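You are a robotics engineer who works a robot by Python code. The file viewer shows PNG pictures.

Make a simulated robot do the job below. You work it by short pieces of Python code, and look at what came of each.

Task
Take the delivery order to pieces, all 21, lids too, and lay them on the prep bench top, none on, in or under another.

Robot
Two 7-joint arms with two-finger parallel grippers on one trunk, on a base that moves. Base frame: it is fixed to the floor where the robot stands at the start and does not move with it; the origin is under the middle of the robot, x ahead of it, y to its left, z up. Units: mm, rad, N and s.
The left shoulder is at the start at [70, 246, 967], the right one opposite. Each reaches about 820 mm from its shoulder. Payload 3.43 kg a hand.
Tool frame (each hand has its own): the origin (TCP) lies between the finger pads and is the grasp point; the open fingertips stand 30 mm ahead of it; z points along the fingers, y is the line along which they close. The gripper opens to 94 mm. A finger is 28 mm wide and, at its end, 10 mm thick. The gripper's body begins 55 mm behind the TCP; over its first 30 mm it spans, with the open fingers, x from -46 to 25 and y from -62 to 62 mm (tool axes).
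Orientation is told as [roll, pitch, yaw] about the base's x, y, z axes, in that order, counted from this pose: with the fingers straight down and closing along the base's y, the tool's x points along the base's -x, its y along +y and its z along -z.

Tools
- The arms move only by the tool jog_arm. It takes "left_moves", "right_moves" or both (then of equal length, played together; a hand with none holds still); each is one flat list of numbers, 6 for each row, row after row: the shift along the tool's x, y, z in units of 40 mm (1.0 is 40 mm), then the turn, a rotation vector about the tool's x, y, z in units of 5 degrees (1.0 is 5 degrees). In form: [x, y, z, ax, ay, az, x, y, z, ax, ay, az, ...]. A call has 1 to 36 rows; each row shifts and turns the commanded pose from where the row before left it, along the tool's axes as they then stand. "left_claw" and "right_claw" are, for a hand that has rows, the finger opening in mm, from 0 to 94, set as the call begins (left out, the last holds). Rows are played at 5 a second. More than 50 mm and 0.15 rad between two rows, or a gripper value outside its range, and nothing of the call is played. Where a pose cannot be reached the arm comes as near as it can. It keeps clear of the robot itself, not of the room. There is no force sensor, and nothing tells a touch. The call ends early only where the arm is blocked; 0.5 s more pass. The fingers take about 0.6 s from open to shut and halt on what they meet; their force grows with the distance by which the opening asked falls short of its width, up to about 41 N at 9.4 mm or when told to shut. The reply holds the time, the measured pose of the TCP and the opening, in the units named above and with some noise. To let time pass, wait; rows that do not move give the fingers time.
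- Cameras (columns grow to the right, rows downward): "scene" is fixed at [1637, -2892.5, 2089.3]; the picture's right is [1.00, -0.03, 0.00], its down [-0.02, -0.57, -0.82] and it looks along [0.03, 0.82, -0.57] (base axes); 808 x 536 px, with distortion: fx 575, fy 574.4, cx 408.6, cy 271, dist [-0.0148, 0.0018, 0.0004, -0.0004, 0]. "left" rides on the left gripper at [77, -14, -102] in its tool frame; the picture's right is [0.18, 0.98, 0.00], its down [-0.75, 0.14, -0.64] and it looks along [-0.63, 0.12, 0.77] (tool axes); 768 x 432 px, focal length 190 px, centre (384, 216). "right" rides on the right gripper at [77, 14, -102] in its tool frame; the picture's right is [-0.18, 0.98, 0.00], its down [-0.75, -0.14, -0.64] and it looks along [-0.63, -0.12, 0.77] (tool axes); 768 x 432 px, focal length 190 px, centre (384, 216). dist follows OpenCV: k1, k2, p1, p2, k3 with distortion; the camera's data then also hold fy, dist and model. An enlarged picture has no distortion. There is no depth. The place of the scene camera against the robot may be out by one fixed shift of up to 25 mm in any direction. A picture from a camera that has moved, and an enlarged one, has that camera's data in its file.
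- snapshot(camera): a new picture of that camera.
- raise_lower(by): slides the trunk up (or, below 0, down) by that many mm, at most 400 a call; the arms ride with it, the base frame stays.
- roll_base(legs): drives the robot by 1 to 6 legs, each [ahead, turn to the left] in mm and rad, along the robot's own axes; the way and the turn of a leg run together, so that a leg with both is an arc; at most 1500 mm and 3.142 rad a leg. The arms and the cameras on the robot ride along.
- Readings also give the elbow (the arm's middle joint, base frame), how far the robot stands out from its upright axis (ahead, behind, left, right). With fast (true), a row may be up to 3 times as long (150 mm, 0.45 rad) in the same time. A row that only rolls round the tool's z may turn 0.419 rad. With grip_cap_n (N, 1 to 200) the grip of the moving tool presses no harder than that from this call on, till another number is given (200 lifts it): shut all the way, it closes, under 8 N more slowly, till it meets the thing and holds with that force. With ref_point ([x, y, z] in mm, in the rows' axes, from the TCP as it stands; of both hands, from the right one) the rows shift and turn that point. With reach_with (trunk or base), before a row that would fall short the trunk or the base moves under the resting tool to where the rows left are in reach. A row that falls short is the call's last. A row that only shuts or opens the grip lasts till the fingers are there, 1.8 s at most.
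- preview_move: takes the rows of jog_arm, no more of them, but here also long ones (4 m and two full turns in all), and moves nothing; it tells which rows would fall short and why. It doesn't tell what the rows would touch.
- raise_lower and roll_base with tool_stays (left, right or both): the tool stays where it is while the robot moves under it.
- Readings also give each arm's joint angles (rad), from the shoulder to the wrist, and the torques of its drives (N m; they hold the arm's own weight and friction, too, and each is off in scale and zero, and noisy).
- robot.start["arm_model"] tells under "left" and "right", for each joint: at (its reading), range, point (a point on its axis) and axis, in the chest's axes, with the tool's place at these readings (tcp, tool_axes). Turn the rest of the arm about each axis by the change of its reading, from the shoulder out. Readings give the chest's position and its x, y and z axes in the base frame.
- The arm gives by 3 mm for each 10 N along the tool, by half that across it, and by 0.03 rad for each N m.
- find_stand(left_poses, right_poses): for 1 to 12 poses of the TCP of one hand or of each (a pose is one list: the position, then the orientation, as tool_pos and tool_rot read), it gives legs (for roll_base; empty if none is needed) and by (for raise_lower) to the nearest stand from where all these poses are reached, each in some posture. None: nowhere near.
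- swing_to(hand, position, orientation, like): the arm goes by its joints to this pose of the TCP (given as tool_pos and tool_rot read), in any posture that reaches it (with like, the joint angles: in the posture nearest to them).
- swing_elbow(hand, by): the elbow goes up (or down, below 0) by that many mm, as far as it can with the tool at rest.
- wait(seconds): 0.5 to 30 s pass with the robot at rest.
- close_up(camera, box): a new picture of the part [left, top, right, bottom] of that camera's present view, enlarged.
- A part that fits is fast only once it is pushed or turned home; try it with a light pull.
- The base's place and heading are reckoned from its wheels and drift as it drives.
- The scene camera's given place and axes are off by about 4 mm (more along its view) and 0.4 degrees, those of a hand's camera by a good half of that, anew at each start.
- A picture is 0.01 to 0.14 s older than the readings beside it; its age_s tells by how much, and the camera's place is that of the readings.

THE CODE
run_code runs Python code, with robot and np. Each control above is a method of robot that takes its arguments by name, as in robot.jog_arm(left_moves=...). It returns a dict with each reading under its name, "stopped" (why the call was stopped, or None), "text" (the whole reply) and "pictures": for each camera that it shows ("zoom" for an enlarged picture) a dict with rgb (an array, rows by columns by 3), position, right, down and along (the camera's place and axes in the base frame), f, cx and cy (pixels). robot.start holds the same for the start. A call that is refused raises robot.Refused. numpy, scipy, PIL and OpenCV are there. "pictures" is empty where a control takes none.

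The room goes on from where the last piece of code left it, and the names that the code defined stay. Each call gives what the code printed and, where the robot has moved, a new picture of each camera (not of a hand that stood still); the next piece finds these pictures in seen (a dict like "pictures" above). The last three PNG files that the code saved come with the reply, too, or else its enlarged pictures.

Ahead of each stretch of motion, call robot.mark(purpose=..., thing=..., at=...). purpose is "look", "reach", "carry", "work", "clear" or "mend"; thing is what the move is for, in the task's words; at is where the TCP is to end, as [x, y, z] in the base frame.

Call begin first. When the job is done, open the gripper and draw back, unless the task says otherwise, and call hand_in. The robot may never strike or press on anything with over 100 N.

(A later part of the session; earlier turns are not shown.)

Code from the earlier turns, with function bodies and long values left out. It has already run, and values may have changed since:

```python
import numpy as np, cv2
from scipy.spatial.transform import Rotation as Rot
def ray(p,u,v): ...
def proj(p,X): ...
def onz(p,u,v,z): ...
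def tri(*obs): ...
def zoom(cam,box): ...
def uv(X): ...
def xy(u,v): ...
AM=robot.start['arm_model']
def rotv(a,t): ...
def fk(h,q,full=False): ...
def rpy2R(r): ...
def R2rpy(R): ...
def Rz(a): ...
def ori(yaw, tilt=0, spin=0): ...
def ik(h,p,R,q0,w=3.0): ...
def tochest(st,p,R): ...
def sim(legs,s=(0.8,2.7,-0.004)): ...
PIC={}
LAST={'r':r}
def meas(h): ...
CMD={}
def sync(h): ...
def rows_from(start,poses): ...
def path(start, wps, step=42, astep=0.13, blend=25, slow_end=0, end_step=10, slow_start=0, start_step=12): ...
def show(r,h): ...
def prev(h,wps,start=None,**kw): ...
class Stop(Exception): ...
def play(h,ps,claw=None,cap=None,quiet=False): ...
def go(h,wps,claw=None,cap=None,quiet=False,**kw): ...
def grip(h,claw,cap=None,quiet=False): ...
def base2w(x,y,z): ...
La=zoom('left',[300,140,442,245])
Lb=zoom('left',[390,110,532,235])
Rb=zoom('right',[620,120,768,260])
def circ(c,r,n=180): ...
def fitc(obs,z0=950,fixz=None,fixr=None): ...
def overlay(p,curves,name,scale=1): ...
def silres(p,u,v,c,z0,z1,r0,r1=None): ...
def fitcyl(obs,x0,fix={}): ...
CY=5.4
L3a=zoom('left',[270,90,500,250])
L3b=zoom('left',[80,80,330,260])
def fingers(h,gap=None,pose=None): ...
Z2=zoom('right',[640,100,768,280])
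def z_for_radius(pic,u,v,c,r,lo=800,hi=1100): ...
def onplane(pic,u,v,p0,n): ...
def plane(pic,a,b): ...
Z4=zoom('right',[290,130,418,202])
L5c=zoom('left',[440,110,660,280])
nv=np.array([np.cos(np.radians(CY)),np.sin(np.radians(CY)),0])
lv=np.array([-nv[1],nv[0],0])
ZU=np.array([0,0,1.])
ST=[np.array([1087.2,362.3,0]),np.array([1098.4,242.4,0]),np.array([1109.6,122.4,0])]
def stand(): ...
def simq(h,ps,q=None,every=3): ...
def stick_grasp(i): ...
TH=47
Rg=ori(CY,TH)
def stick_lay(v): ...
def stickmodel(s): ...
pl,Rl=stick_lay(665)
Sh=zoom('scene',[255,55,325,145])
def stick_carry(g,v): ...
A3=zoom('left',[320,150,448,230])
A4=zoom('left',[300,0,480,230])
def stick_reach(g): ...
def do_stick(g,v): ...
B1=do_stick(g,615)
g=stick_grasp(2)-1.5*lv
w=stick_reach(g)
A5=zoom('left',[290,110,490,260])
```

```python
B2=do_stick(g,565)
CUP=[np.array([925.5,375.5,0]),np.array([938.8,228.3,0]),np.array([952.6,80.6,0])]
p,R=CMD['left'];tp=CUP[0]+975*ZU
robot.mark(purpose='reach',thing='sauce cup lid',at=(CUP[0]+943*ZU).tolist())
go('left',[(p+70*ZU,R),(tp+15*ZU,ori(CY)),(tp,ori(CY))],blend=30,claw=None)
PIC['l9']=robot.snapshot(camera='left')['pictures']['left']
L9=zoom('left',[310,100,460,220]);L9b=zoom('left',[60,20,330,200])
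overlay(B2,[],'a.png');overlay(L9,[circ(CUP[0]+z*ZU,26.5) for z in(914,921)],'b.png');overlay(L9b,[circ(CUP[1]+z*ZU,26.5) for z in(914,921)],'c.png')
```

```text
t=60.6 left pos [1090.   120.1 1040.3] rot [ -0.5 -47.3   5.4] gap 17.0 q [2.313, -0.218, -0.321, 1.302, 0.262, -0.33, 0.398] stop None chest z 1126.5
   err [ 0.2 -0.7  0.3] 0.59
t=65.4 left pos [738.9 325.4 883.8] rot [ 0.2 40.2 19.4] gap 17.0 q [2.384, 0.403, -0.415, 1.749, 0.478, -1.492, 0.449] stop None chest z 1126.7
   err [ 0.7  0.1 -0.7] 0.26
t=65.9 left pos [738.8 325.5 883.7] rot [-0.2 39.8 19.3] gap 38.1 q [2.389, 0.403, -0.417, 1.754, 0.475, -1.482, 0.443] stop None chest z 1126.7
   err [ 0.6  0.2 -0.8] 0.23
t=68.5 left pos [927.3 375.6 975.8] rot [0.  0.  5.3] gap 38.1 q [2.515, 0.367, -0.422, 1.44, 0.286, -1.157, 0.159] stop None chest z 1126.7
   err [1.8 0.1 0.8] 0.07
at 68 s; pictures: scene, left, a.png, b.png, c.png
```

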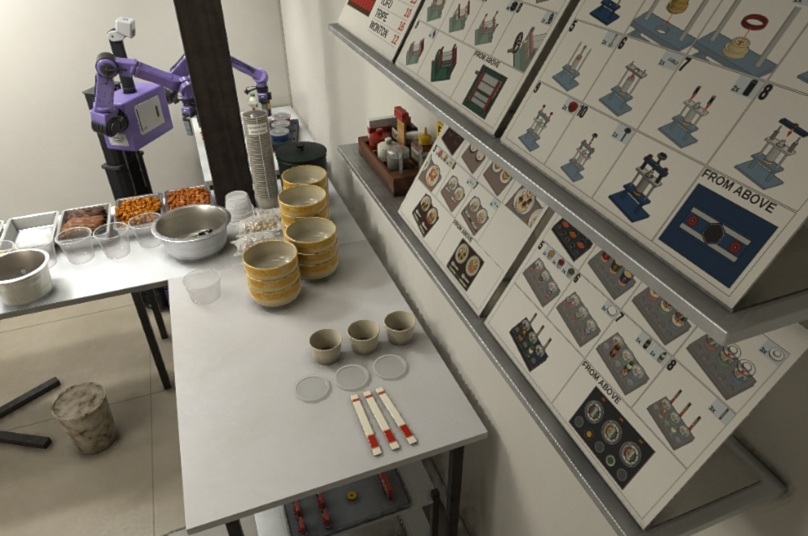

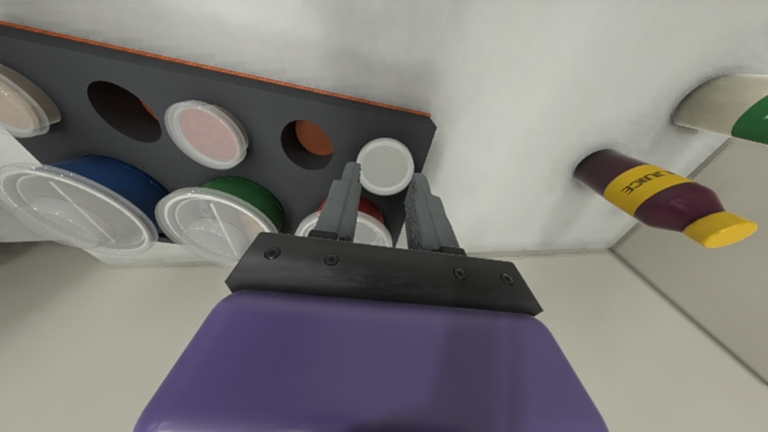

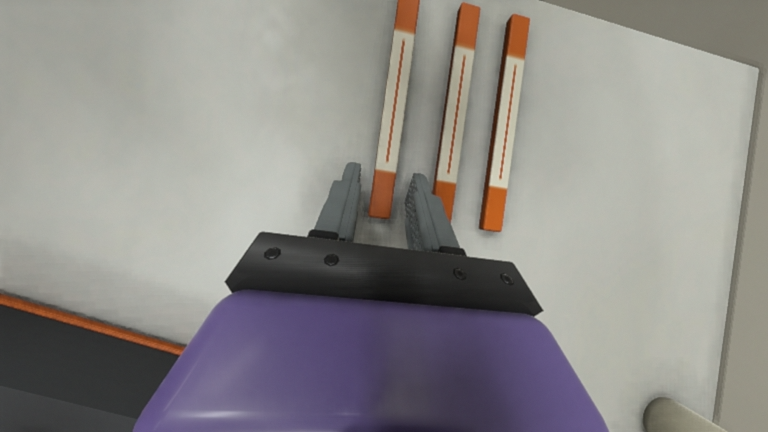

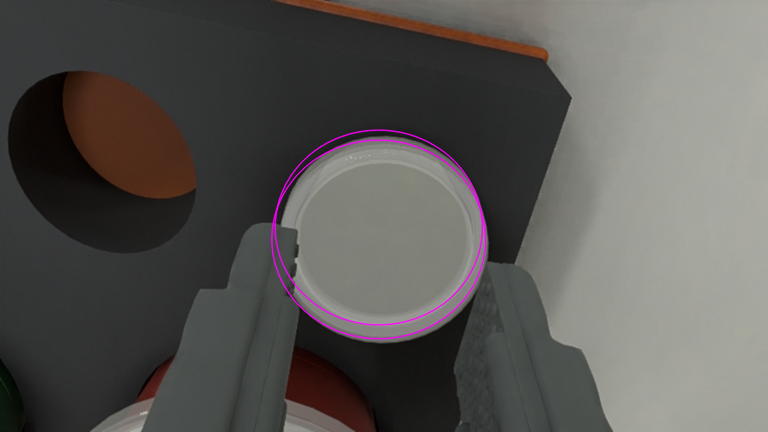

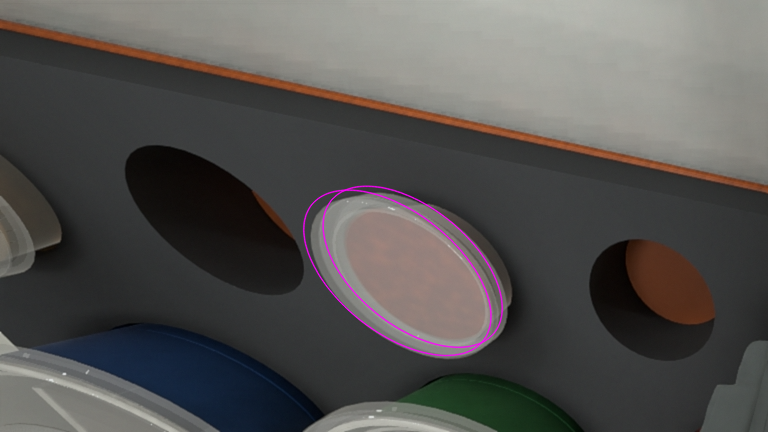

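```python
S=[robot.snapshot(camera='left') for i in range(4)]
for s in S: print(s['pictures']['left']['position'],np.round(s['pictures']['left']['along']*1000),s.get('left_tool_pos'))
oL2=[(La,[(452,112),(570,106),(512,51),(509,168)]),(L3a,[(141,100),(274,128),(196,48),(222,186)]),(L5c,[(52,128),(170,110),(118,64)]),(L9b,[(311,238),(507,322),(362,192),(455,358)])]
oR2=[(Rb,[(388,208),(557,147),(510,127),(430,230),(500,205),(430,160)])]
oL1=[(Lb,[(414,150),(529,130),(487,89),(460,198)]),(L3a,[(484,188),(606,170),(555,122)]),(L5c,[(453,160),(400,123),(365,225)]),(L9,[(385,137),(488,243),(385,343)])]
print('cup2 L',fitcyl(oL2,[939,229,922,27,6]));print('cup2 L+R',fitcyl(oL2+oR2,[939,229,922,27,6]))
print('cup1 L',fitcyl(oL1,[925,375,922,27,6]))
hole=fitc([(L9,[(9,135),(75,70),(197,190),(125,253),(160,108)]),(L9b,[(590,285),(640,238),(715,322),(667,360)]),(L5c,[(190,143),(252,91),(287,118),(222,177)]),(Z2,[(612,146),(731,88),(715,78),(628,154)])],900)
print('hole',hole)
floor=fitc([(L9,[(63,105),(95,170),(160,198)]),(L9b,[(626,262),(650,308),(690,324)]),(L5c,[(205,143),(240,121),(251,97)])],860,fixr=hole[0][3]);print('floor',floor)
Rk=zoom('right',[640,150,712,205]);Sk=zoom('scene',[258,112,278,134])
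```

```text
[ 850.6  354.7 1078.7] [ 619.  177. -765.] None
[ 850.6  354.7 1078.7] [ 619.  177. -765.] None
[ 850.6  354.7 1078.7] [ 619.  177. -765.] None
[ 850.6  354.7 1078.7] [ 619.  177. -765.] None
cup2 L (array([940.9, 228.6, 920.1,  26.5,   8.1]), 0.27)
cup2 L+R (array([940. , 229.3, 921.4,  26.6,   6.8]), 0.83)
cup1 L (array([927.2, 377.3, 921.6,  26. ,  11.1]), 0.4)
hole (array([933.1, 303.5, 901.2,  23.6]), 0.72)
floor (array([934. , 302.8, 859.8,  23.6]), 0.32)
at 68 s; pictures: 124_zoom.png, 125_zoom.png
```

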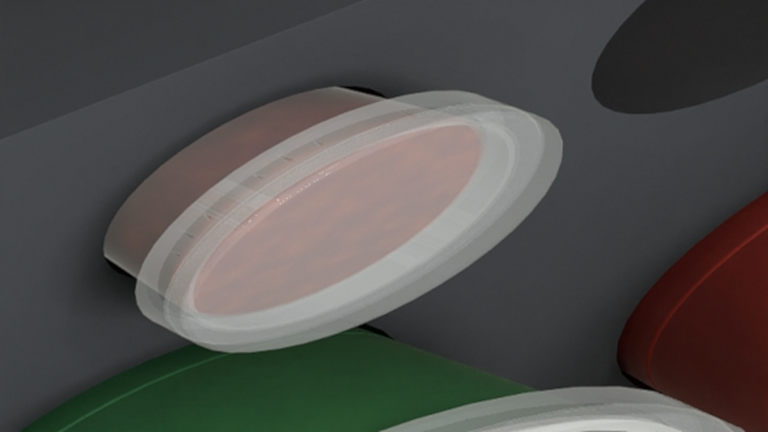

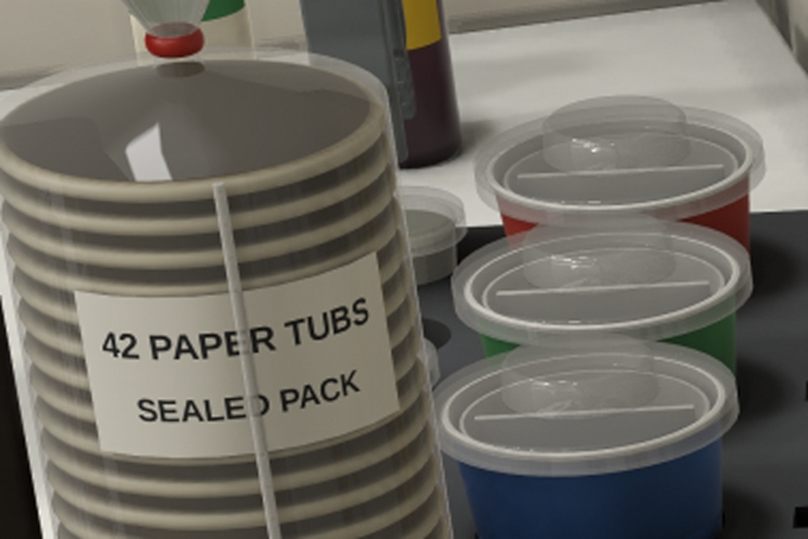

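```python
CUP=[np.array([926.5,376.6,0]),np.array([940.3,228.8,0]),np.array([954.0,81.0,0])]
g=CUP[0]+942*ZU
robot.mark(purpose='reach',thing='sauce cup lid',at=g.tolist())
go('left',[(g,ori(CY))],claw=70,step=12,start_step=3,slow_start=5,end_step=7)
grip('left',35,cap=15)
Q1=zoom('left',[310,110,460,230]);print(LAST['r']['left_joint torques'])
assert 49<LAST['r']['left_finger_gap']<56
robot.mark(purpose='work',thing='sauce cup lid',at=(g+20*ZU).tolist())
go('left',[(g+20*ZU,ori(CY))],step=8,start_step=4,slow_start=8,end_step=8)
print(LAST['r']['left_joint torques'])
Q2=zoom('left',[310,110,460,230]);Sk=zoom('scene',[252,108,282,136])
```

```text
t=70.0 left pos [925.7 377.4 943.1] rot [0.  0.  5.3] gap 70.0 q [2.452, 0.389, -0.407, 1.445, 0.269, -1.075, 0.126] stop None chest z 1126.7
   err [-0.8  0.8  1.1] 0.07
t=71.9 left pos [925.9 377.  943. ] rot [0.  0.  5.3] gap 52.6 q [2.45, 0.389, -0.407, 1.443, 0.269, -1.077, 0.127] stop None chest z 1126.7
   err [-0.6  0.4  1. ] 0.07
[14.74, -7.62, -0.29, -5.08, -0.01, -0.06, 0.11]
t=73.2 left pos [926.6 377.4 962.8] rot [0.  0.  5.3] gap 52.6 q [2.487, 0.379, -0.415, 1.438, 0.279, -1.124, 0.145] stop None chest z 1126.7
   err [0.1 0.8 0.8] 0.07
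[15.48, -9.14, -0.53, -5.47, -0.06, -0.07, 0.1]
at 73 s; pictures: scene, left, 128_zoom.png, 130_zoom.png, 131_zoom.png
```

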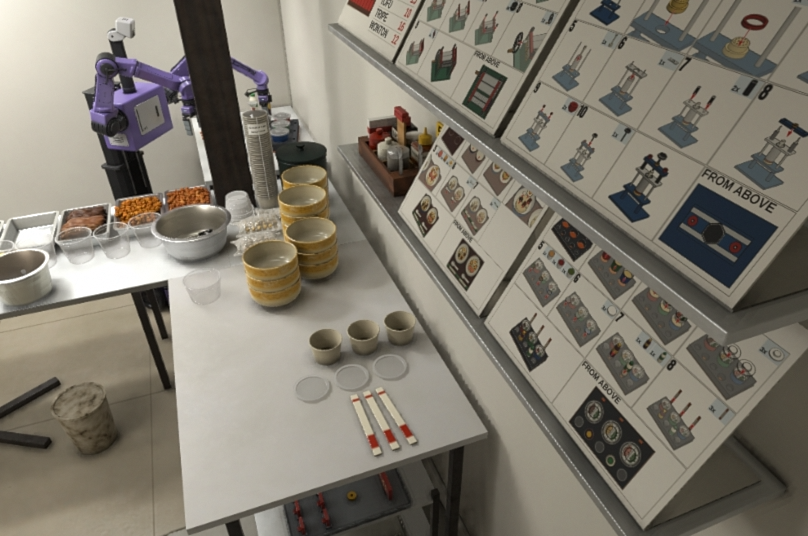

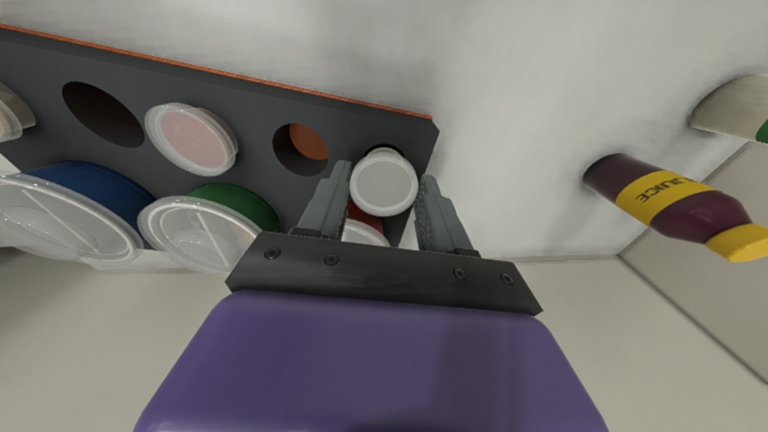

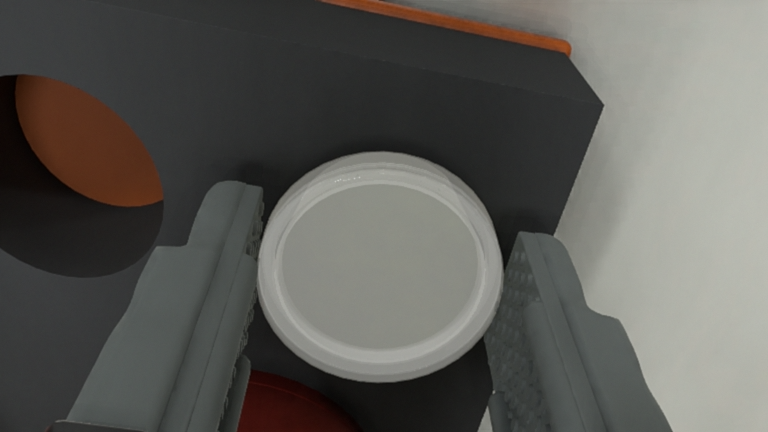

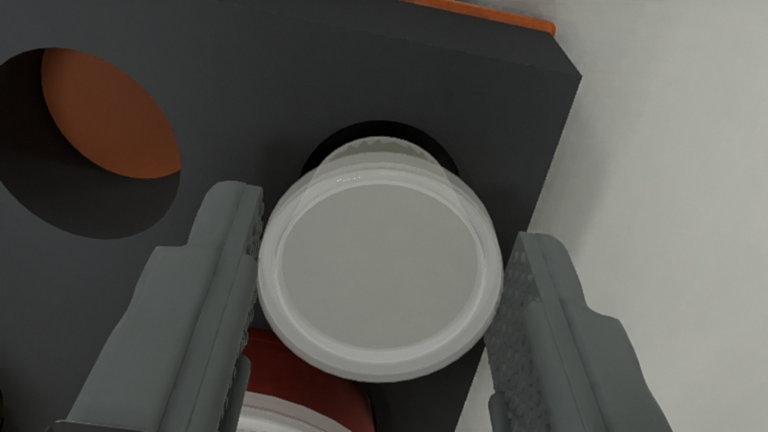

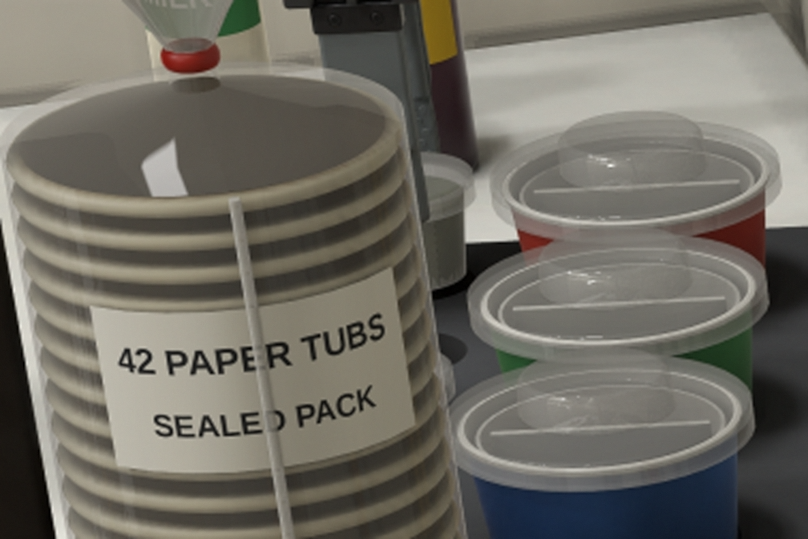

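```python
p,R=meas('left')
cb=fitc([(Q2,[(380,136),(340,146),(420,148),(322,163),(438,165)])],900,fixz=900);print('cup foot if z=900',cb)
cb=fitc([(Q2,[(380,136),(340,146),(420,148),(322,163),(438,165)])],900,fixz=895);print('cup foot if z=895',cb)
cb=fitc([(Q2,[(380,136),(340,146),(420,148),(322,163),(438,165)])],900,fixz=905);print('cup foot if z=905',cb,p)
print('cup body at carrier',fitc([(Rk,[(104,255),(150,172),(230,116),(335,86)])],900,fixz=900.5))
rng=np.random.default_rng(0)
def allik(h,p,R,n=25):
    rg=np.array(AM[h]['range']);out=[]
    for i in range(n):
        q,e=ik(h,*tochest(stand(),p,R),rng.uniform(rg[:,0],rg[:,1]),w=0.3)
        if e<1:
            T,Rt,P,A=fk(h,q,True);out.append((q,P[3]))
    return out
for v in (110,260):
  for sp in (180,0):
    print('v',v,'spin',sp)
    for q,el in sorted(allik('right',np.r_[xy(30,v),868],ori(19.3,88,sp)),key=lambda a:-a[1][2])[:8]: print('   ',np.round(q,2).tolist(),el)
```

```text
cup foot if z=900 (array([927.9, 376.9, 900. ,  18.2]), 0.06)
cup foot if z=895 (array([930.2, 377.5, 895. ,  18.8]), 0.06)
cup foot if z=905 (array([925.6, 376.2, 905. ,  17.7]), 0.06) [926.6 377.4 962.8]
cup body at carrier (array([940.3, 230.2, 900.5,  21.3]), 0.19)
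v 110 spin 180
    [1.75, 0.49, 0.47, 2.17, 2.8, -1.61, -0.17] [ 332.5 -370.3   19.7]
    [1.66, 0.61, 0.57, 2.17, 2.69, -1.49, -0.31] [ 317.4 -399.4   -1.9]
    [1.07, 0.96, 1.22, 2.17, 2.35, -1.0, -0.78] [ 229.4 -468.2  -99.9]
    [1.0, 0.98, 1.29, 2.17, -1.33, 0.96, 1.81] [ 221.3 -470.2 -107.8]
    [0.49, 0.98, 1.83, 2.17, 2.21, -0.7, -1.07] [ 163.  -470.7 -160.2]
    [0.04, 0.83, 2.3, 2.17, -1.15, 0.42, 1.51] [  99.  -445.1 -210.5]
    [-0.01, 0.79, 2.36, 2.17, -1.1, 0.37, 1.45] [  87.8 -437.6 -218.5]
    [-0.06, 0.75, 2.42, 2.17, 2.26, -0.32, -1.6] [  77.8 -430.1 -225.4]
v 110 spin 0
    [1.95, -0.16, 0.16, 2.17, -2.83, -2.11, -2.59] [ 345.  -194.5   79.7]
    [1.93, -0.03, 0.21, 2.17, -1.18, 2.02, -0.95] [ 350.9 -232.6   74.4]
    [1.83, 0.32, 0.37, 2.17, -1.27, 1.76, -1.08] [ 345.9 -327.9   43.5]
    [1.76, 0.46, 0.45, 2.17, -1.29, 1.64, -1.13] [ 335.1 -363.9   23.8]
    [1.35, 0.87, 0.91, 2.17, -1.33, 1.19, -1.26] [ 266.7 -451.6  -61.9]
    [1.01, 0.97, 1.28, 2.17, -1.33, 0.97, -1.32] [ 222.9 -469.9 -106.2]
    [0.87, 0.99, 1.43, 2.17, 2.29, -0.9, 2.26] [ 206.7 -472.6 -121.5]
    [0.73, 1.0, 1.57, 2.17, 2.26, -0.83, 2.2] [ 191.3 -473.4 -135.5]
v 260 spin 180
    [1.83, -0.32, 0.52, 2.17, -0.95, 2.24, 1.87] [ 337.6 -141.5   45.5]
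    [1.82, -0.3, 0.53, 2.17, -2.52, -2.24, 0.31] [ 340.5 -147.9   42.3]
    [1.81, -0.28, 0.53, 2.17, -2.53, -2.23, 0.29] [ 341.9 -151.2   40.6]
    [1.65, -0.03, 0.62, 2.17, -2.83, -2.11, -0.04] [ 359.7 -220.    -1.9]
    [1.61, 0.01, 0.64, 2.17, -1.15, 2.08, 1.63] [ 360.4 -232.3  -11. ]
    [1.18, 0.43, 0.98, 2.17, 2.83, -1.64, -0.74] [ 316.  -344.3 -120.5]
    [1.08, 0.48, 1.06, 2.17, 2.75, -1.56, -0.83] [ 300.2 -357.2 -139. ]
    [1.04, 0.5, 1.1, 2.17, -1.31, 1.52, 1.38] [ 292.4 -362.4 -147.3]
v 260 spin 0
    [1.87, -0.37, 0.51, 2.17, -0.91, 2.25, -1.22] [ 330.6 -127.8   52.1]
    [1.87, -0.37, 0.51, 2.17, -0.91, 2.25, -1.22] [ 330.6 -127.8   52.1]
    [1.46, 0.2, 0.76, 2.17, -1.23, 1.91, -1.61] [ 353.2 -284.3  -54.4]
    [1.36, 0.29, 0.83, 2.17, -1.26, 1.82, -1.66] [ 342.7 -309.4  -79.3]
    [1.09, 0.48, 1.05, 2.17, -1.3, 1.57, -1.75] [ 301.8 -356.  -137.2]
    [1.07, 0.48, 1.07, 2.17, -1.31, 1.55, -1.75] [ 299.1 -358.  -140.2]
    [0.96, 0.53, 1.17, 2.17, -1.32, 1.45, -1.78] [ 278.1 -370.3 -161.1]
    [0.6, 0.61, 1.48, 2.17, 2.45, -1.18, 1.93] [ 211.3 -387.9 -211.2]
at 73 s; pictures: none, as the robot has not moved
```

```python
def w_from_chest(X):
    s=stand();return np.array(X)@Rz(s[2]).T+[s[0],s[1],s[3]]
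def uvz(X): return np.r_[uv(X),X[2]]
BY=19.3
RH=ori(BY,88,180)
qn=np.array(LAST['r']['right_joint angles']);print(qn)
for tgt in ([-10,130,950],[-10,130,920]):
  P=np.r_[xy(*tgt[:2]),tgt[2]]
  q1,e=ik('right',*tochest(stand(),P,RH),np.array([2.0,0.3,0.4,2.2,-1.25,1.7,1.9]));print(np.round(q1,2).tolist(),e)
  for t in np.linspace(0,1,9):
    T,Rt,Pj,A=fk('right',qn+(q1-qn)*t,True)
    print(round(t,2),'tip',uvz(w_from_chest(T+30*Rt[:,2])),'cam',uvz(w_from_chest(T+Rt@[85,14,-102])),'wrist',uvz(w_from_chest(Pj[5])),'elbow',uvz(w_from_chest(Pj[3])))
print('pillar',[uvz(onz(PIC['l2'],u,v,800)) for u,v in[(113,97),(192,163)]])
```

```text
[ 2.9  0.   0.6  1.9  0.2 -1.3  1. ]
[2.07, 0.47, 0.37, 2.48, -1.22, 1.73, 1.96] 3.959763630482358
0.0 tip [   7.9  153.2 1046.6] cam [ -53.   214.5 1178.4] wrist [   7.5  153.4 1266.6] elbow [-299.6  142.6 1401.9]
0.12 tip [  40.5  143.8 1001.7] cam [ -27.4  209.  1128.1] wrist [   0.6  129.3 1217.6] elbow [-286.5  111.8 1390.9]
0.25 tip [ 67.  139.  964.9] cam [  -7.4  204.4 1087.5] wrist [ -12.7  111.5 1168.1] elbow [-274.8   82.1 1375.9]
0.38 tip [ 85.3 140.1 938.2] cam [   4.1  200.8 1059. ] wrist [ -32.3  100.2 1119.9] elbow [-265.1   53.7 1357.4]
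0.5 tip [ 93.8 145.7 923.2] cam [   5.   196.6 1043.1] wrist [ -57.6   95.3 1074.7] elbow [-257.5   27.1 1335.6]
0.62 tip [ 91.7 152.3 920. ] cam [  -6.   188.4 1038.3] wrist [ -87.8   96.5 1034.1] elbow [-252.6    2.7 1311.2]
0.75 tip [ 78.9 154.5 926.3] cam [ -28.8  172.5 1040. ] wrist [-122.1  103.   999.7] elbow [-250.6  -19.4 1284.7]
0.88 tip [ 55.6 147.6 937.6] cam [ -62.7  147.4 1041.7] wrist [-159.   114.2  972.5] elbow [-251.7  -38.9 1256.6]
1.0 tip [ 22.6 129.3 946.7] cam [-106.8  115.  1035.6] wrist [-197.3  128.9  953.3] elbow [-255.9  -55.7 1227.6]
[1.97, 0.41, 0.35, 2.42, -1.29, 1.81, 1.93] 0.0010078445783174835
0.0 tip [   7.9  153.2 1046.6] cam [ -53.   214.5 1178.4] wrist [   7.5  153.4 1266.6] elbow [-299.6  142.6 1401.9]
0.12 tip [ 43.5 142.5 998.4] cam [ -24.8  208.1 1124.4] wrist [   3.1  128.7 1214.2] elbow [-282.8  111.6 1389.4]
0.25 tip [ 72.2 137.  958.1] cam [  -3.   202.9 1079.9] wrist [  -8.5  110.5 1161. ] elbow [-267.7   81.7 1372.5]
0.38 tip [ 91.6 138.  927.9] cam [   9.1  199.4 1047.4] wrist [ -27.2   99.1 1109. ] elbow [-254.8   53.4 1351.6]
0.5 tip [100.1 144.3 909.6] cam [   9.6  195.7 1027.9] wrist [ -52.5   94.3 1060. ] elbow [-244.5   27.1 1327.1]
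0.62 tip [ 96.8 151.8 903.1] cam [  -2.6  188.4 1019.9] wrist [ -83.6   95.7 1015.9] elbow [-237.2    3.2 1299.7]
0.75 tip [ 81.9 154.9 906.4] cam [ -27.1  173.3 1018.8] wrist [-119.4  102.7  978.2] elbow [-233.3  -18.2 1270. ]
0.88 tip [ 56.  148.4 914.2] cam [ -62.9  148.4 1017.6] wrist [-158.7  114.5  948.1] elbow [-232.9  -36.7 1238.6]
1.0 tip [ 20. 130. 919.] cam [-109.   116.  1008.5] wrist [-199.9  130.   926.7] elbow [-236.2  -52.3 1206.3]
pillar [array([ 41.9, -77.2, 800. ]), array([198.2, -74.7, 800. ])]
at 73 s; pictures: none, as the robot has not moved
```

```python
P=np.r_[xy(-5,115),915]
q1,e=ik('right',*tochest(stand(),P,RH),np.array([1.95,0.4,0.35,2.4,-1.28,1.8,1.93]));print(np.round(q1,2).tolist(),e)
robot.mark(purpose='reach',thing='sauce cup',at=P.tolist())
r=robot.swing_to(hand='right',position=P.tolist(),orientation=R2rpy(RH).tolist(),like=q1.tolist());LAST['r']=r;print(r['text'])
sync('right');print(CMD['right'][0]-P,np.degrees(Rot.from_matrix(CMD['right'][1].T@RH).as_rotvec()))
```

```text
[1.98, 0.42, 0.32, 2.39, -1.3, 1.77, 2.0] 0.0006609610416775468
time_s: 77.1
left_tool_pos: [926.9, 377.3, 962.7]
left_tool_rot: [0.0, 0.0, 0.093]
left_finger_gap: 52.6
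left_joint angles: [2.485, 0.38, -0.415, 1.438, 0.279, -1.124, 0.145]
left_joint torques: [14.9, -8.0, -0.34, -5.17, -0.16, 0.01, 0.09]
left_elbow: [642.2, 303.9, 1317.3]
right_tool_pos: [679.4, -172.2, 915.5]
right_tool_rot: [-0.016, 1.533, -2.821]
right_finger_gap: 94.2
right_joint angles: [1.972, 0.447, 0.33, 2.384, -1.299, 1.749, 1.993]
right_joint torques: [10.26, 1.76, 4.47, 1.89, -0.72, 0.59, -0.04]
right_elbow: [507.0, -416.4, 1204.1]
trunk travel left (down, up): [-707.0, 133.0]
robot x, y, heading: [301.0, 26.7, -0.289]
stands out: [554.0, 272.0, 571.0, 433.0]
chest position: [299.1, 25.4, 1127.2]
chest axes: [[0.9593, -0.2823, -0.0002], [0.2823, 0.9593, -0.0002], [0.0002, 0.0001, 1.0]]
[ 0.1 -0.1  0.5] [ 0.   0.2 -0. ]
at 77 s; pictures: scene, right
```

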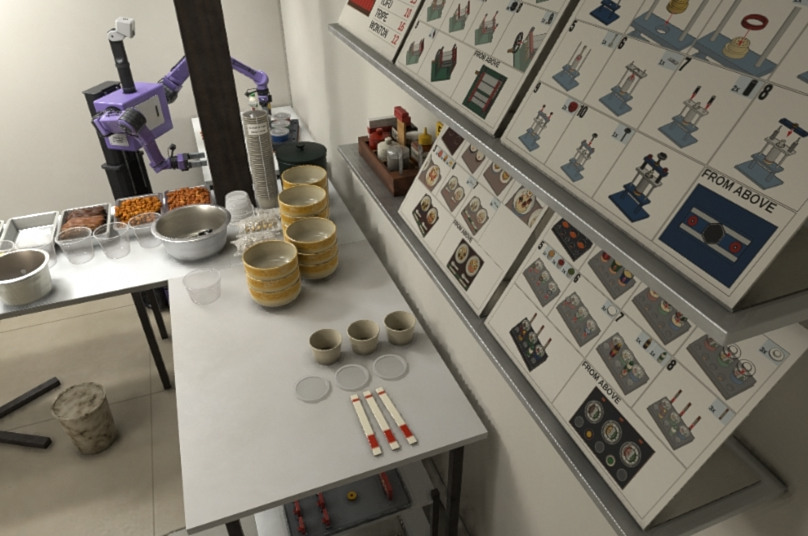

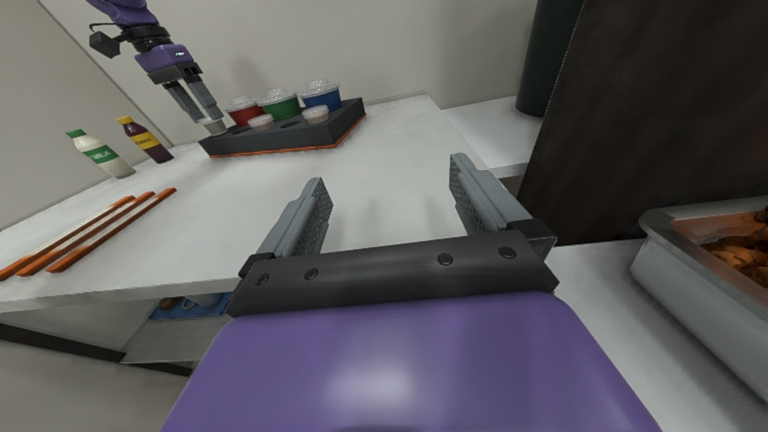

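```python
PIC['r3']=seen['right']
E1=zoom('right',[0,230,260,340]);E2=zoom('right',[170,80,300,165]);E3=zoom('right',[260,70,390,160])
```

```text
at 77 s; pictures: 135_zoom.png, 136_zoom.png, 137_zoom.png
```

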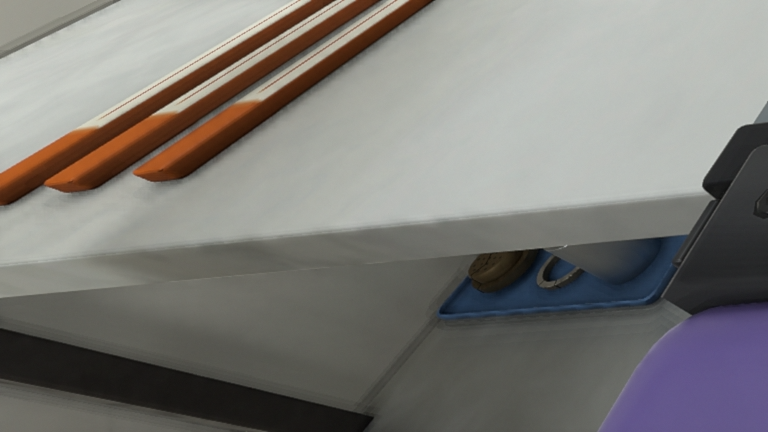

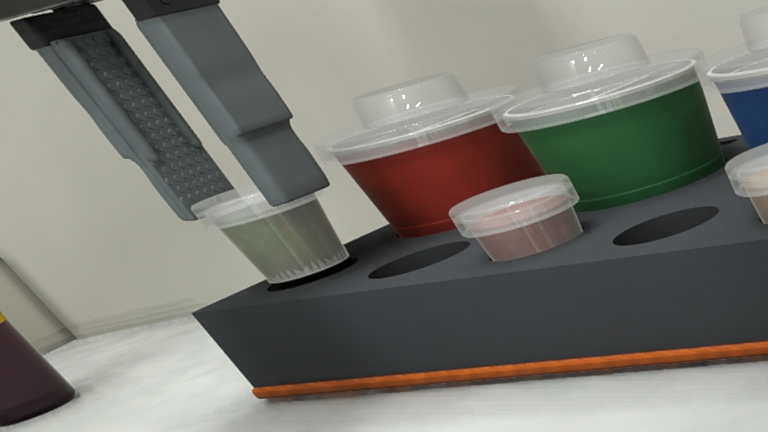

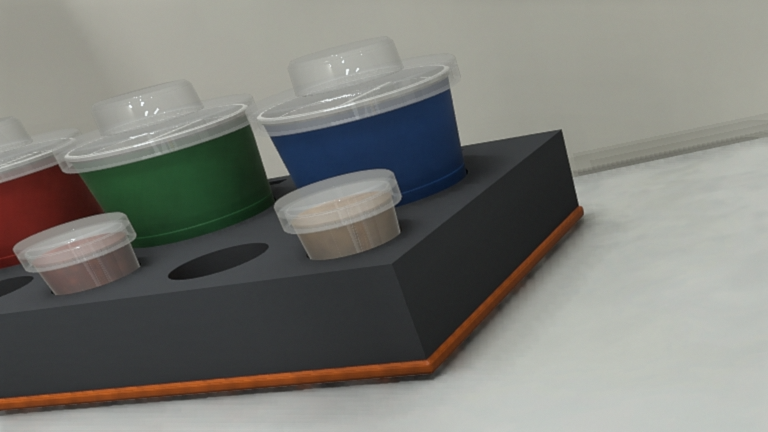

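```python
o,m=plane(Z4,(201,294),(463,0))
print('front edge',[uvz(onplane(E1,u,v,o,m)) for u,v in[(0,265),(350,229),(700,194)]])
print('edge at z=851',[uvz(onz(E1,u,v,851)) for u,v in[(0,265),(350,229),(700,194)]],[uvz(onz(Z4,u,v,851)) for u,v in[(201,294),(463,0)]])
c=meas('left')[0]
print('foot',z_for_radius(E2,308,279,c,18),'skirt bottom',z_for_radius(E2,250,220,c,26.3),'lid top far',z_for_radius(E2,215,196,c,26.3))
print('carrier corner top',tri((E3,391,265),(La,96,92),(PIC['l3'],123.5,50)),'NL',tri((E2,193,314),(L9,571,98),(Q2,582,76)))
pc=np.array([918.8,38.7,0])
print('plate',[onplane(E3,u,v,pc-2*nv,nv)[2].round(1) for u,v in[(380,362),(380,377),(380,383)]])
TUB=[np.array([1015,357.5,0]),np.array([1026.3,237.3,0]),np.array([1037.7,117,0])]
dome=fitcyl([(E3,[(289,70),(293,90),(394,42),(403,66),(340,43)]),(L3b,[(329,262),(464,295),(425,334),(360,235)]),(La,[(248,345),(350,350),(300,390),(295,300)])],[1037,117,965,24,15]);print('dome',dome)
lid=fitcyl([(E3,[(456,57),(461,80),(255,110),(270,136),(360,116)]),(L3b,[(281,220),(525,300),(345,173),(460,353)]),(La,[(198,318),(404,325),(290,245),(310,406)])],[1037,117,950,52,9]);print('lid',lid)
print('tub at carrier',fitc([(E3,[(466,172),(440,193),(402,205)]),(L3b,[(539,255),(480,186),(520,217)])],900,fixz=900.5))
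cs=[circ(dome[0][:3],dome[0][3]),circ(dome[0][:3]-[0,0,dome[0][4]],dome[0][3]),circ(lid[0][:3],lid[0][3]),circ(lid[0][:3]-[0,0,lid[0][4]],lid[0][3])]
overlay(E3,cs,'a.png',1.5);overlay(E2,[circ([c[0],c[1],z],r) for z,r in[(903,18),(932.5,26.3),(940.5,26.3)]]+fingers('left'),'b.png',1.5)
```

```text
front edge [array([ 14. , 656.2, 837.6]), array([  7.8, 446.1, 842.4]), array([  3.2, 284.2, 845.4])]
edge at z=851 [array([  4. , 609.1, 851. ]), array([  1.6, 426.7, 851. ]), array([ -0.8, 277.3, 851. ])] [array([ -5.1,  -2.5, 851. ]), array([ -1.8, 124.2, 851. ])]
foot [899.3 904.2] skirt bottom [929.9 934.7] lid top far [943.5 947.1]
carrier corner top (array([920.6,  35.8, 899.3]), [2.7, 1.1, 1.6]) NL (array([885.2, 411.2, 902.4]), [2.9, 1.7, 1.2])
plate [np.float64(864.2), np.float64(857.7), np.float64(855.0)]
dome (array([1039.4,  114.4,  964.8,   25.2,   14.7]), 2.41)
lid (array([1038.3,  115.9,  947.2,   52.8,    4.8]), 1.09)
tub at carrier (array([1046.6,  116.9,  900.5,   43.5]), 1.7)
at 77 s; pictures: a.png, b.png
```

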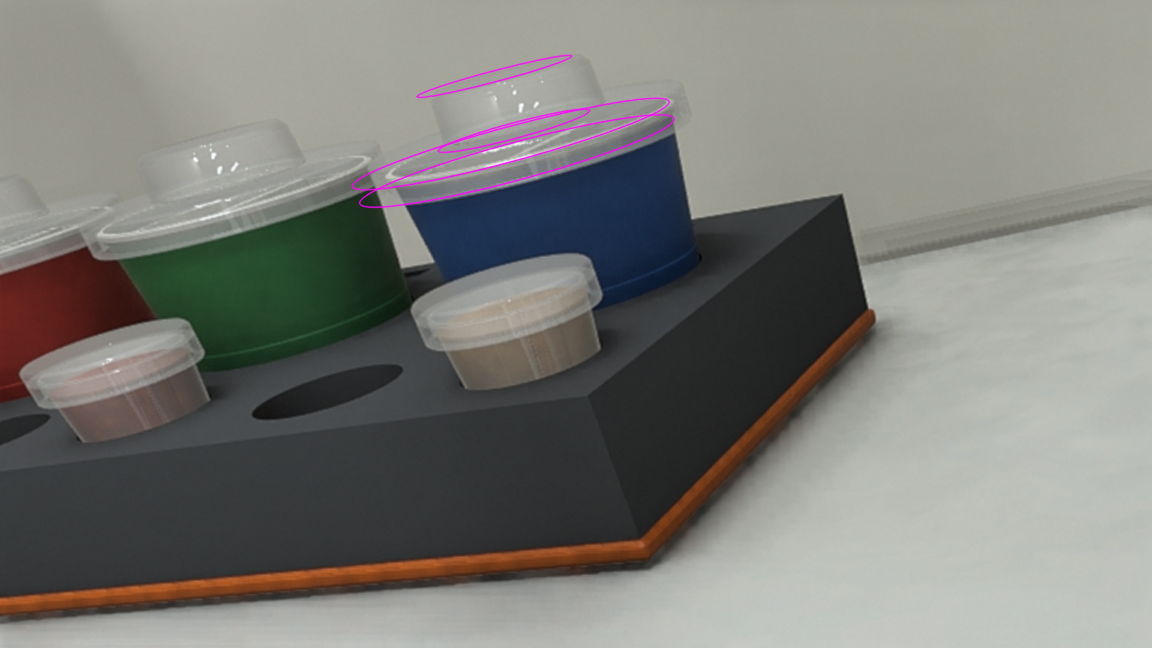

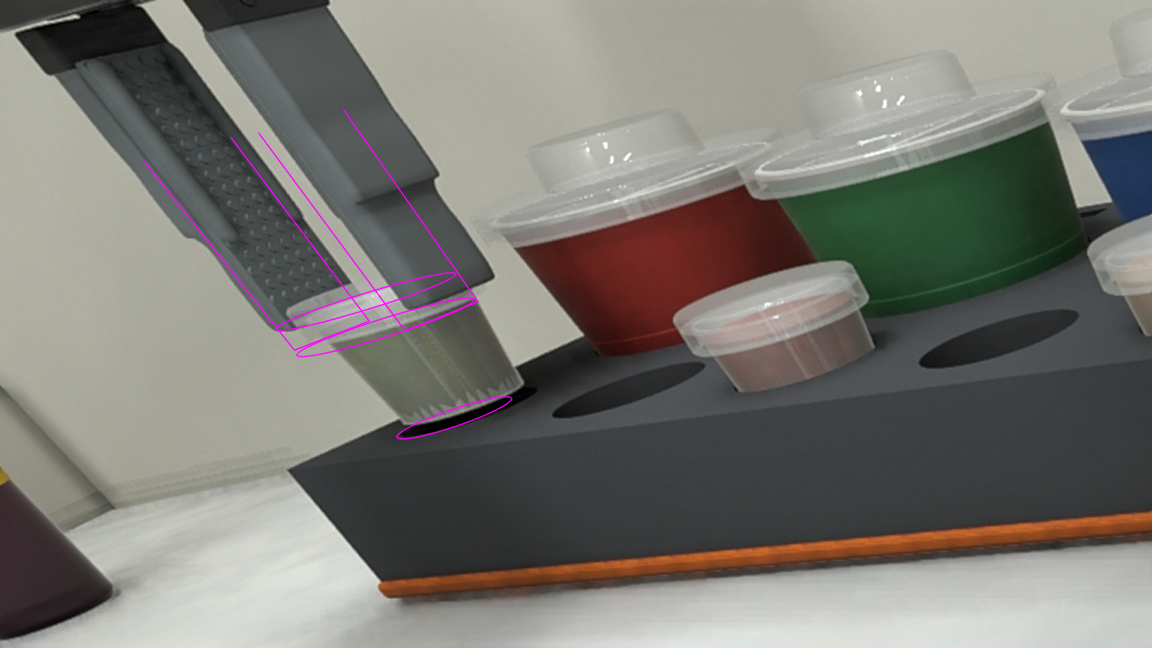

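```python
def pad(ps,start,n,lead=0):
    ps=[start]*lead+list(ps);return ps+[ps[-1]]*(n-len(ps))
def both_rows(pl,pr,leadl=0,leadr=0):
    n=max(len(pl)+leadl,len(pr)+leadr)
    return pad(pl,CMD['left'],n,leadl),pad(pr,CMD['right'],n,leadr)
def prev2(pl,pr):
    return robot.preview_move(left_moves=rows_from(CMD['left'],pl[:36]),right_moves=rows_from(CMD['right'],pr[:36]))['text'],len(pl)
def play2(pl,pr,lclaw=None,rclaw=None,cap=None,tol=6):
    for i in range(0,len(pl),36):
        a={'left_moves':rows_from(CMD['left'],pl[i:i+36]),'right_moves':rows_from(CMD['right'],pr[i:i+36])}
        if lclaw is not None:a['left_claw']=float(lclaw)
        if rclaw is not None:a['right_claw']=float(rclaw)
        if cap is not None:a['grip_cap_n']=cap
        r=robot.jog_arm(**a);LAST['r']=r;CMD['left']=pl[i:i+36][-1];CMD['right']=pr[i:i+36][-1]
        bad=bool(r['stopped'])
        for h in('left','right'):
            p,R=meas(h);ea=np.degrees(Rot.from_matrix(R.T@CMD[h][1]).magnitude())
            print(f"t={r['time_s']}",h,'uvz',uvz(p),'err',p-CMD[h][0],round(ea,2),'gap',r[h+'_finger_gap'],'q',np.round(r[h+'_joint angles'],2).tolist())
            bad|=np.linalg.norm(p-CMD[h][0])>tol or ea>2.5
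        if bad: print(r['text']);raise Stop('off')
    return r
def B(u,v,z): return np.r_[xy(u,v),z]
CU=55;v1=110
p,R=CMD['left']
pl=path(CMD['left'],[(np.r_[p[:2],1005],R),(B(CU,v1,975),ori(5)),(B(CU,v1,914.5),ori(5))],blend=30,step=36,end_step=6,slow_end=6)
pr=path(CMD['right'],[(B(-15,v1,868),RH)],step=12,end_step=5)
pr2=path(pr[-1],[(B(CU-17,v1,868),RH)],step=16,end_step=6)
a,b=both_rows(pl,pad(pr,CMD['right'],len(pl))+pr2);print(prev2(a,b))
```

```text
('every row is in reach', 25)
at 77 s; pictures: scene
```

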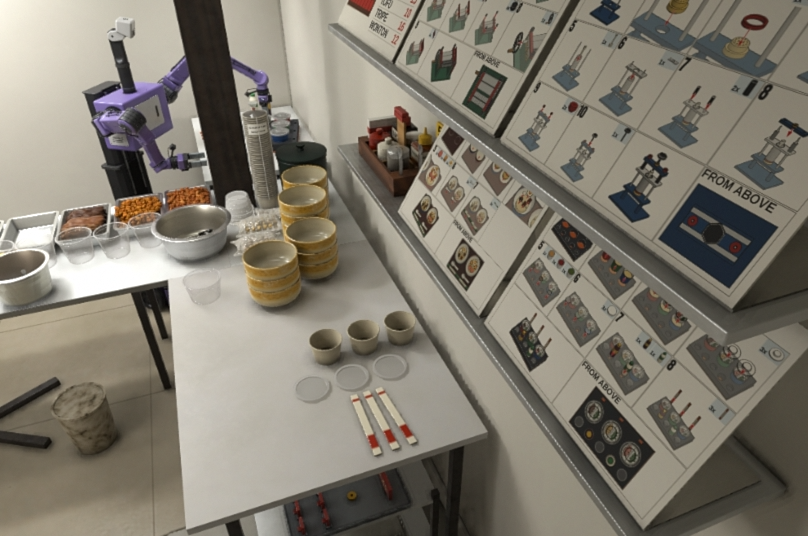

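```python
robot.mark(purpose='carry',thing='sauce cup',at=B(CU,v1,914.5).tolist())
a,b=both_rows(pl,pr,0,4)
play2(a,b,rclaw=66)
G1=zoom('right',[300,90,470,220]);G2=zoom('left',[250,20,520,230])
c=meas('left')[0]
overlay(G1,[circ([c[0],c[1],c[2]+z],r) for z,r in[(-60,18),(-30,26.3),(-22,26.3)]]+fingers('left')+fingers('right'),'a.png',1.5);overlay(G2,fingers('right'),'b.png')
```

```text
t=81.7 left uvz [ 55.3 110.4 915.2] err [0.1 0.5 0.7] 0.24 gap 52.6 q [2.31, -0.23, 0.66, 1.5, -0.17, -1.03, 1.57]
t=81.7 right uvz [-13.6 109.9 866.9] err [ 1.3  0.3 -1.1] 0.17 gap 66.0 q [1.8, 0.44, 0.31, 2.27, -1.42, 1.82, 1.96]
at 82 s; pictures: scene, right, left, a.png, b.png
```

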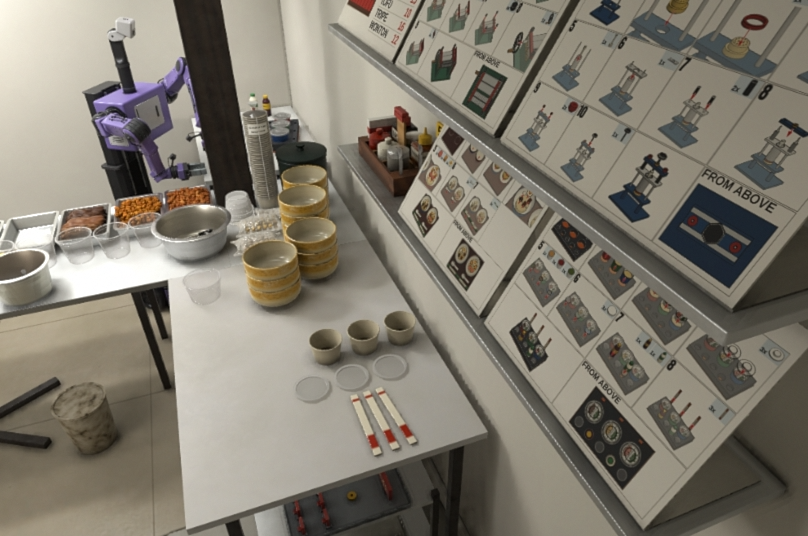

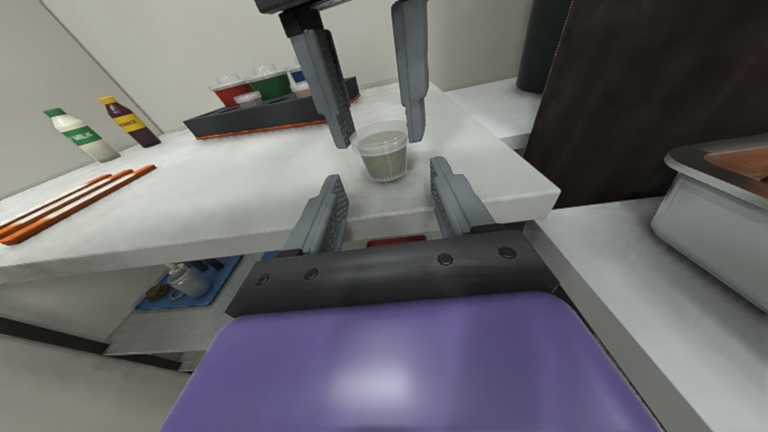

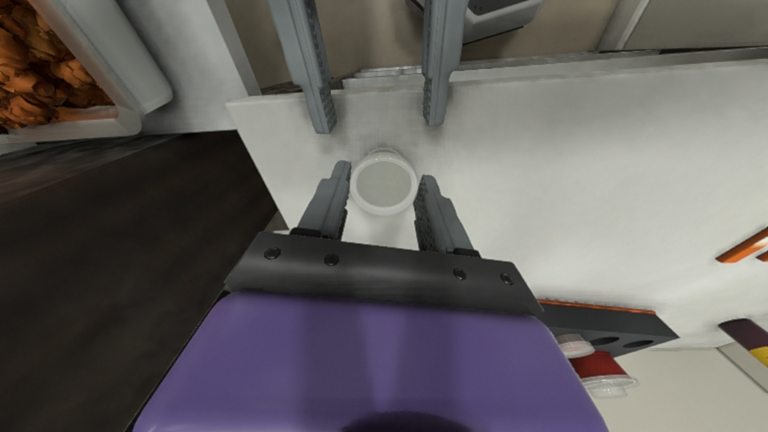

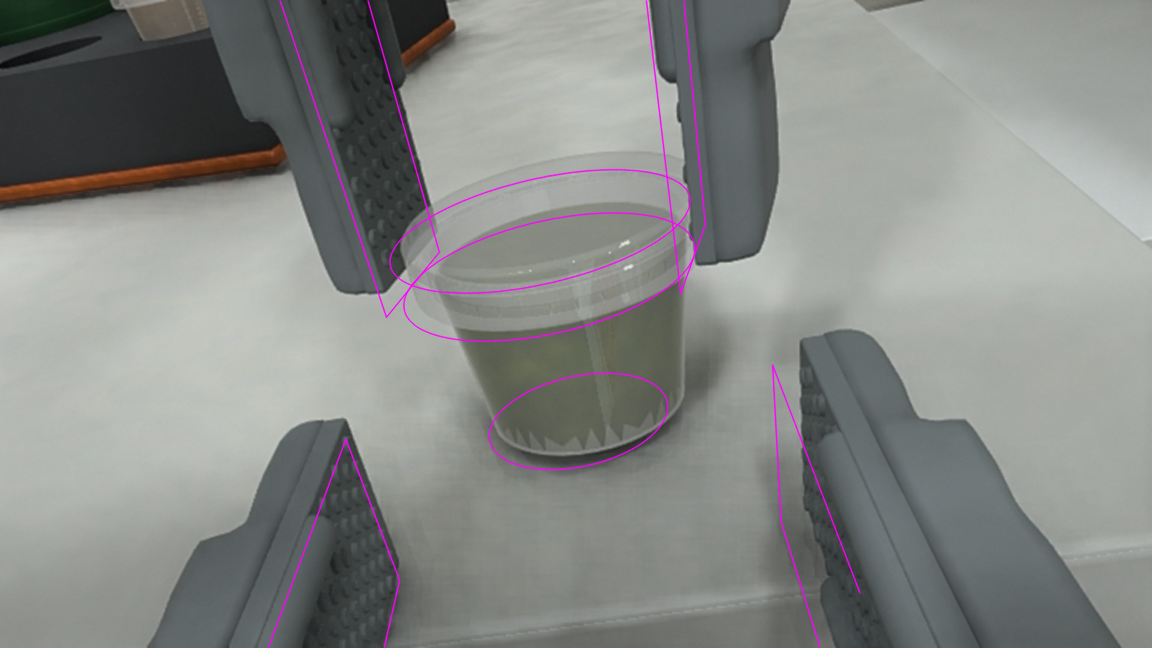

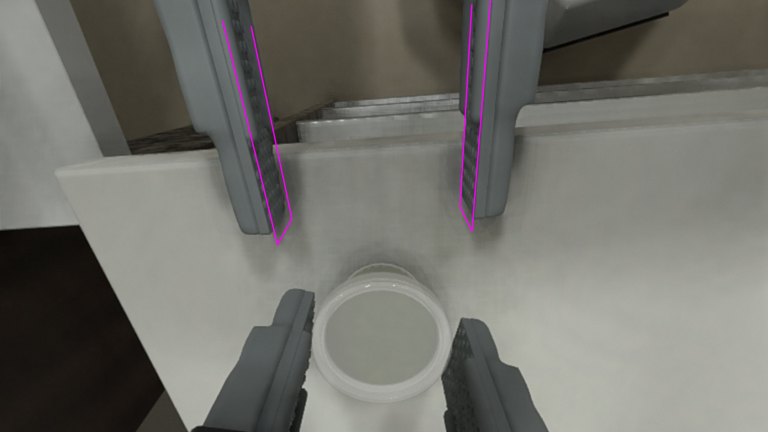

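```python
robot.mark(purpose='reach',thing='sauce cup',at=B(CU-15,v1,868.5).tolist())
go('right',[(B(CU-15,v1+0.3,868.5),RH)],step=18,end_step=7)
grip('right',25,cap=22)
show(LAST['r'],'left')
G1=zoom('right',[310,110,460,240]);G2=zoom('left',[300,100,470,230])
```

```text
t=83.0 right pos [ 724.5 -161.3  868.5] rot [  -1.8   87.9 -162.5] gap 66.0 q [1.81, 0.347, 0.408, 2.142, -1.244, 1.696, 2.07] stop None chest z 1126.9
   err [1.2 0.4 0. ] 0.09
t=84.0 right pos [ 724.4 -161.   868.5] rot [  -1.3   88.1 -161.7] gap 50.5 q [1.81, 0.346, 0.408, 2.142, -1.244, 1.695, 2.07] stop None chest z 1126.9
   err [1.1 0.7 0. ] 0.28
t=84.0 left pos [ 735.6 -156.4  914.6] rot [-0.3 -0.1  4.8] gap 52.6 q [2.307, -0.232, 0.665, 1.504, -0.173, -1.026, 1.564] stop None chest z 1126.9
at 84 s; pictures: scene, right, 146_zoom.png, 147_zoom.png
```

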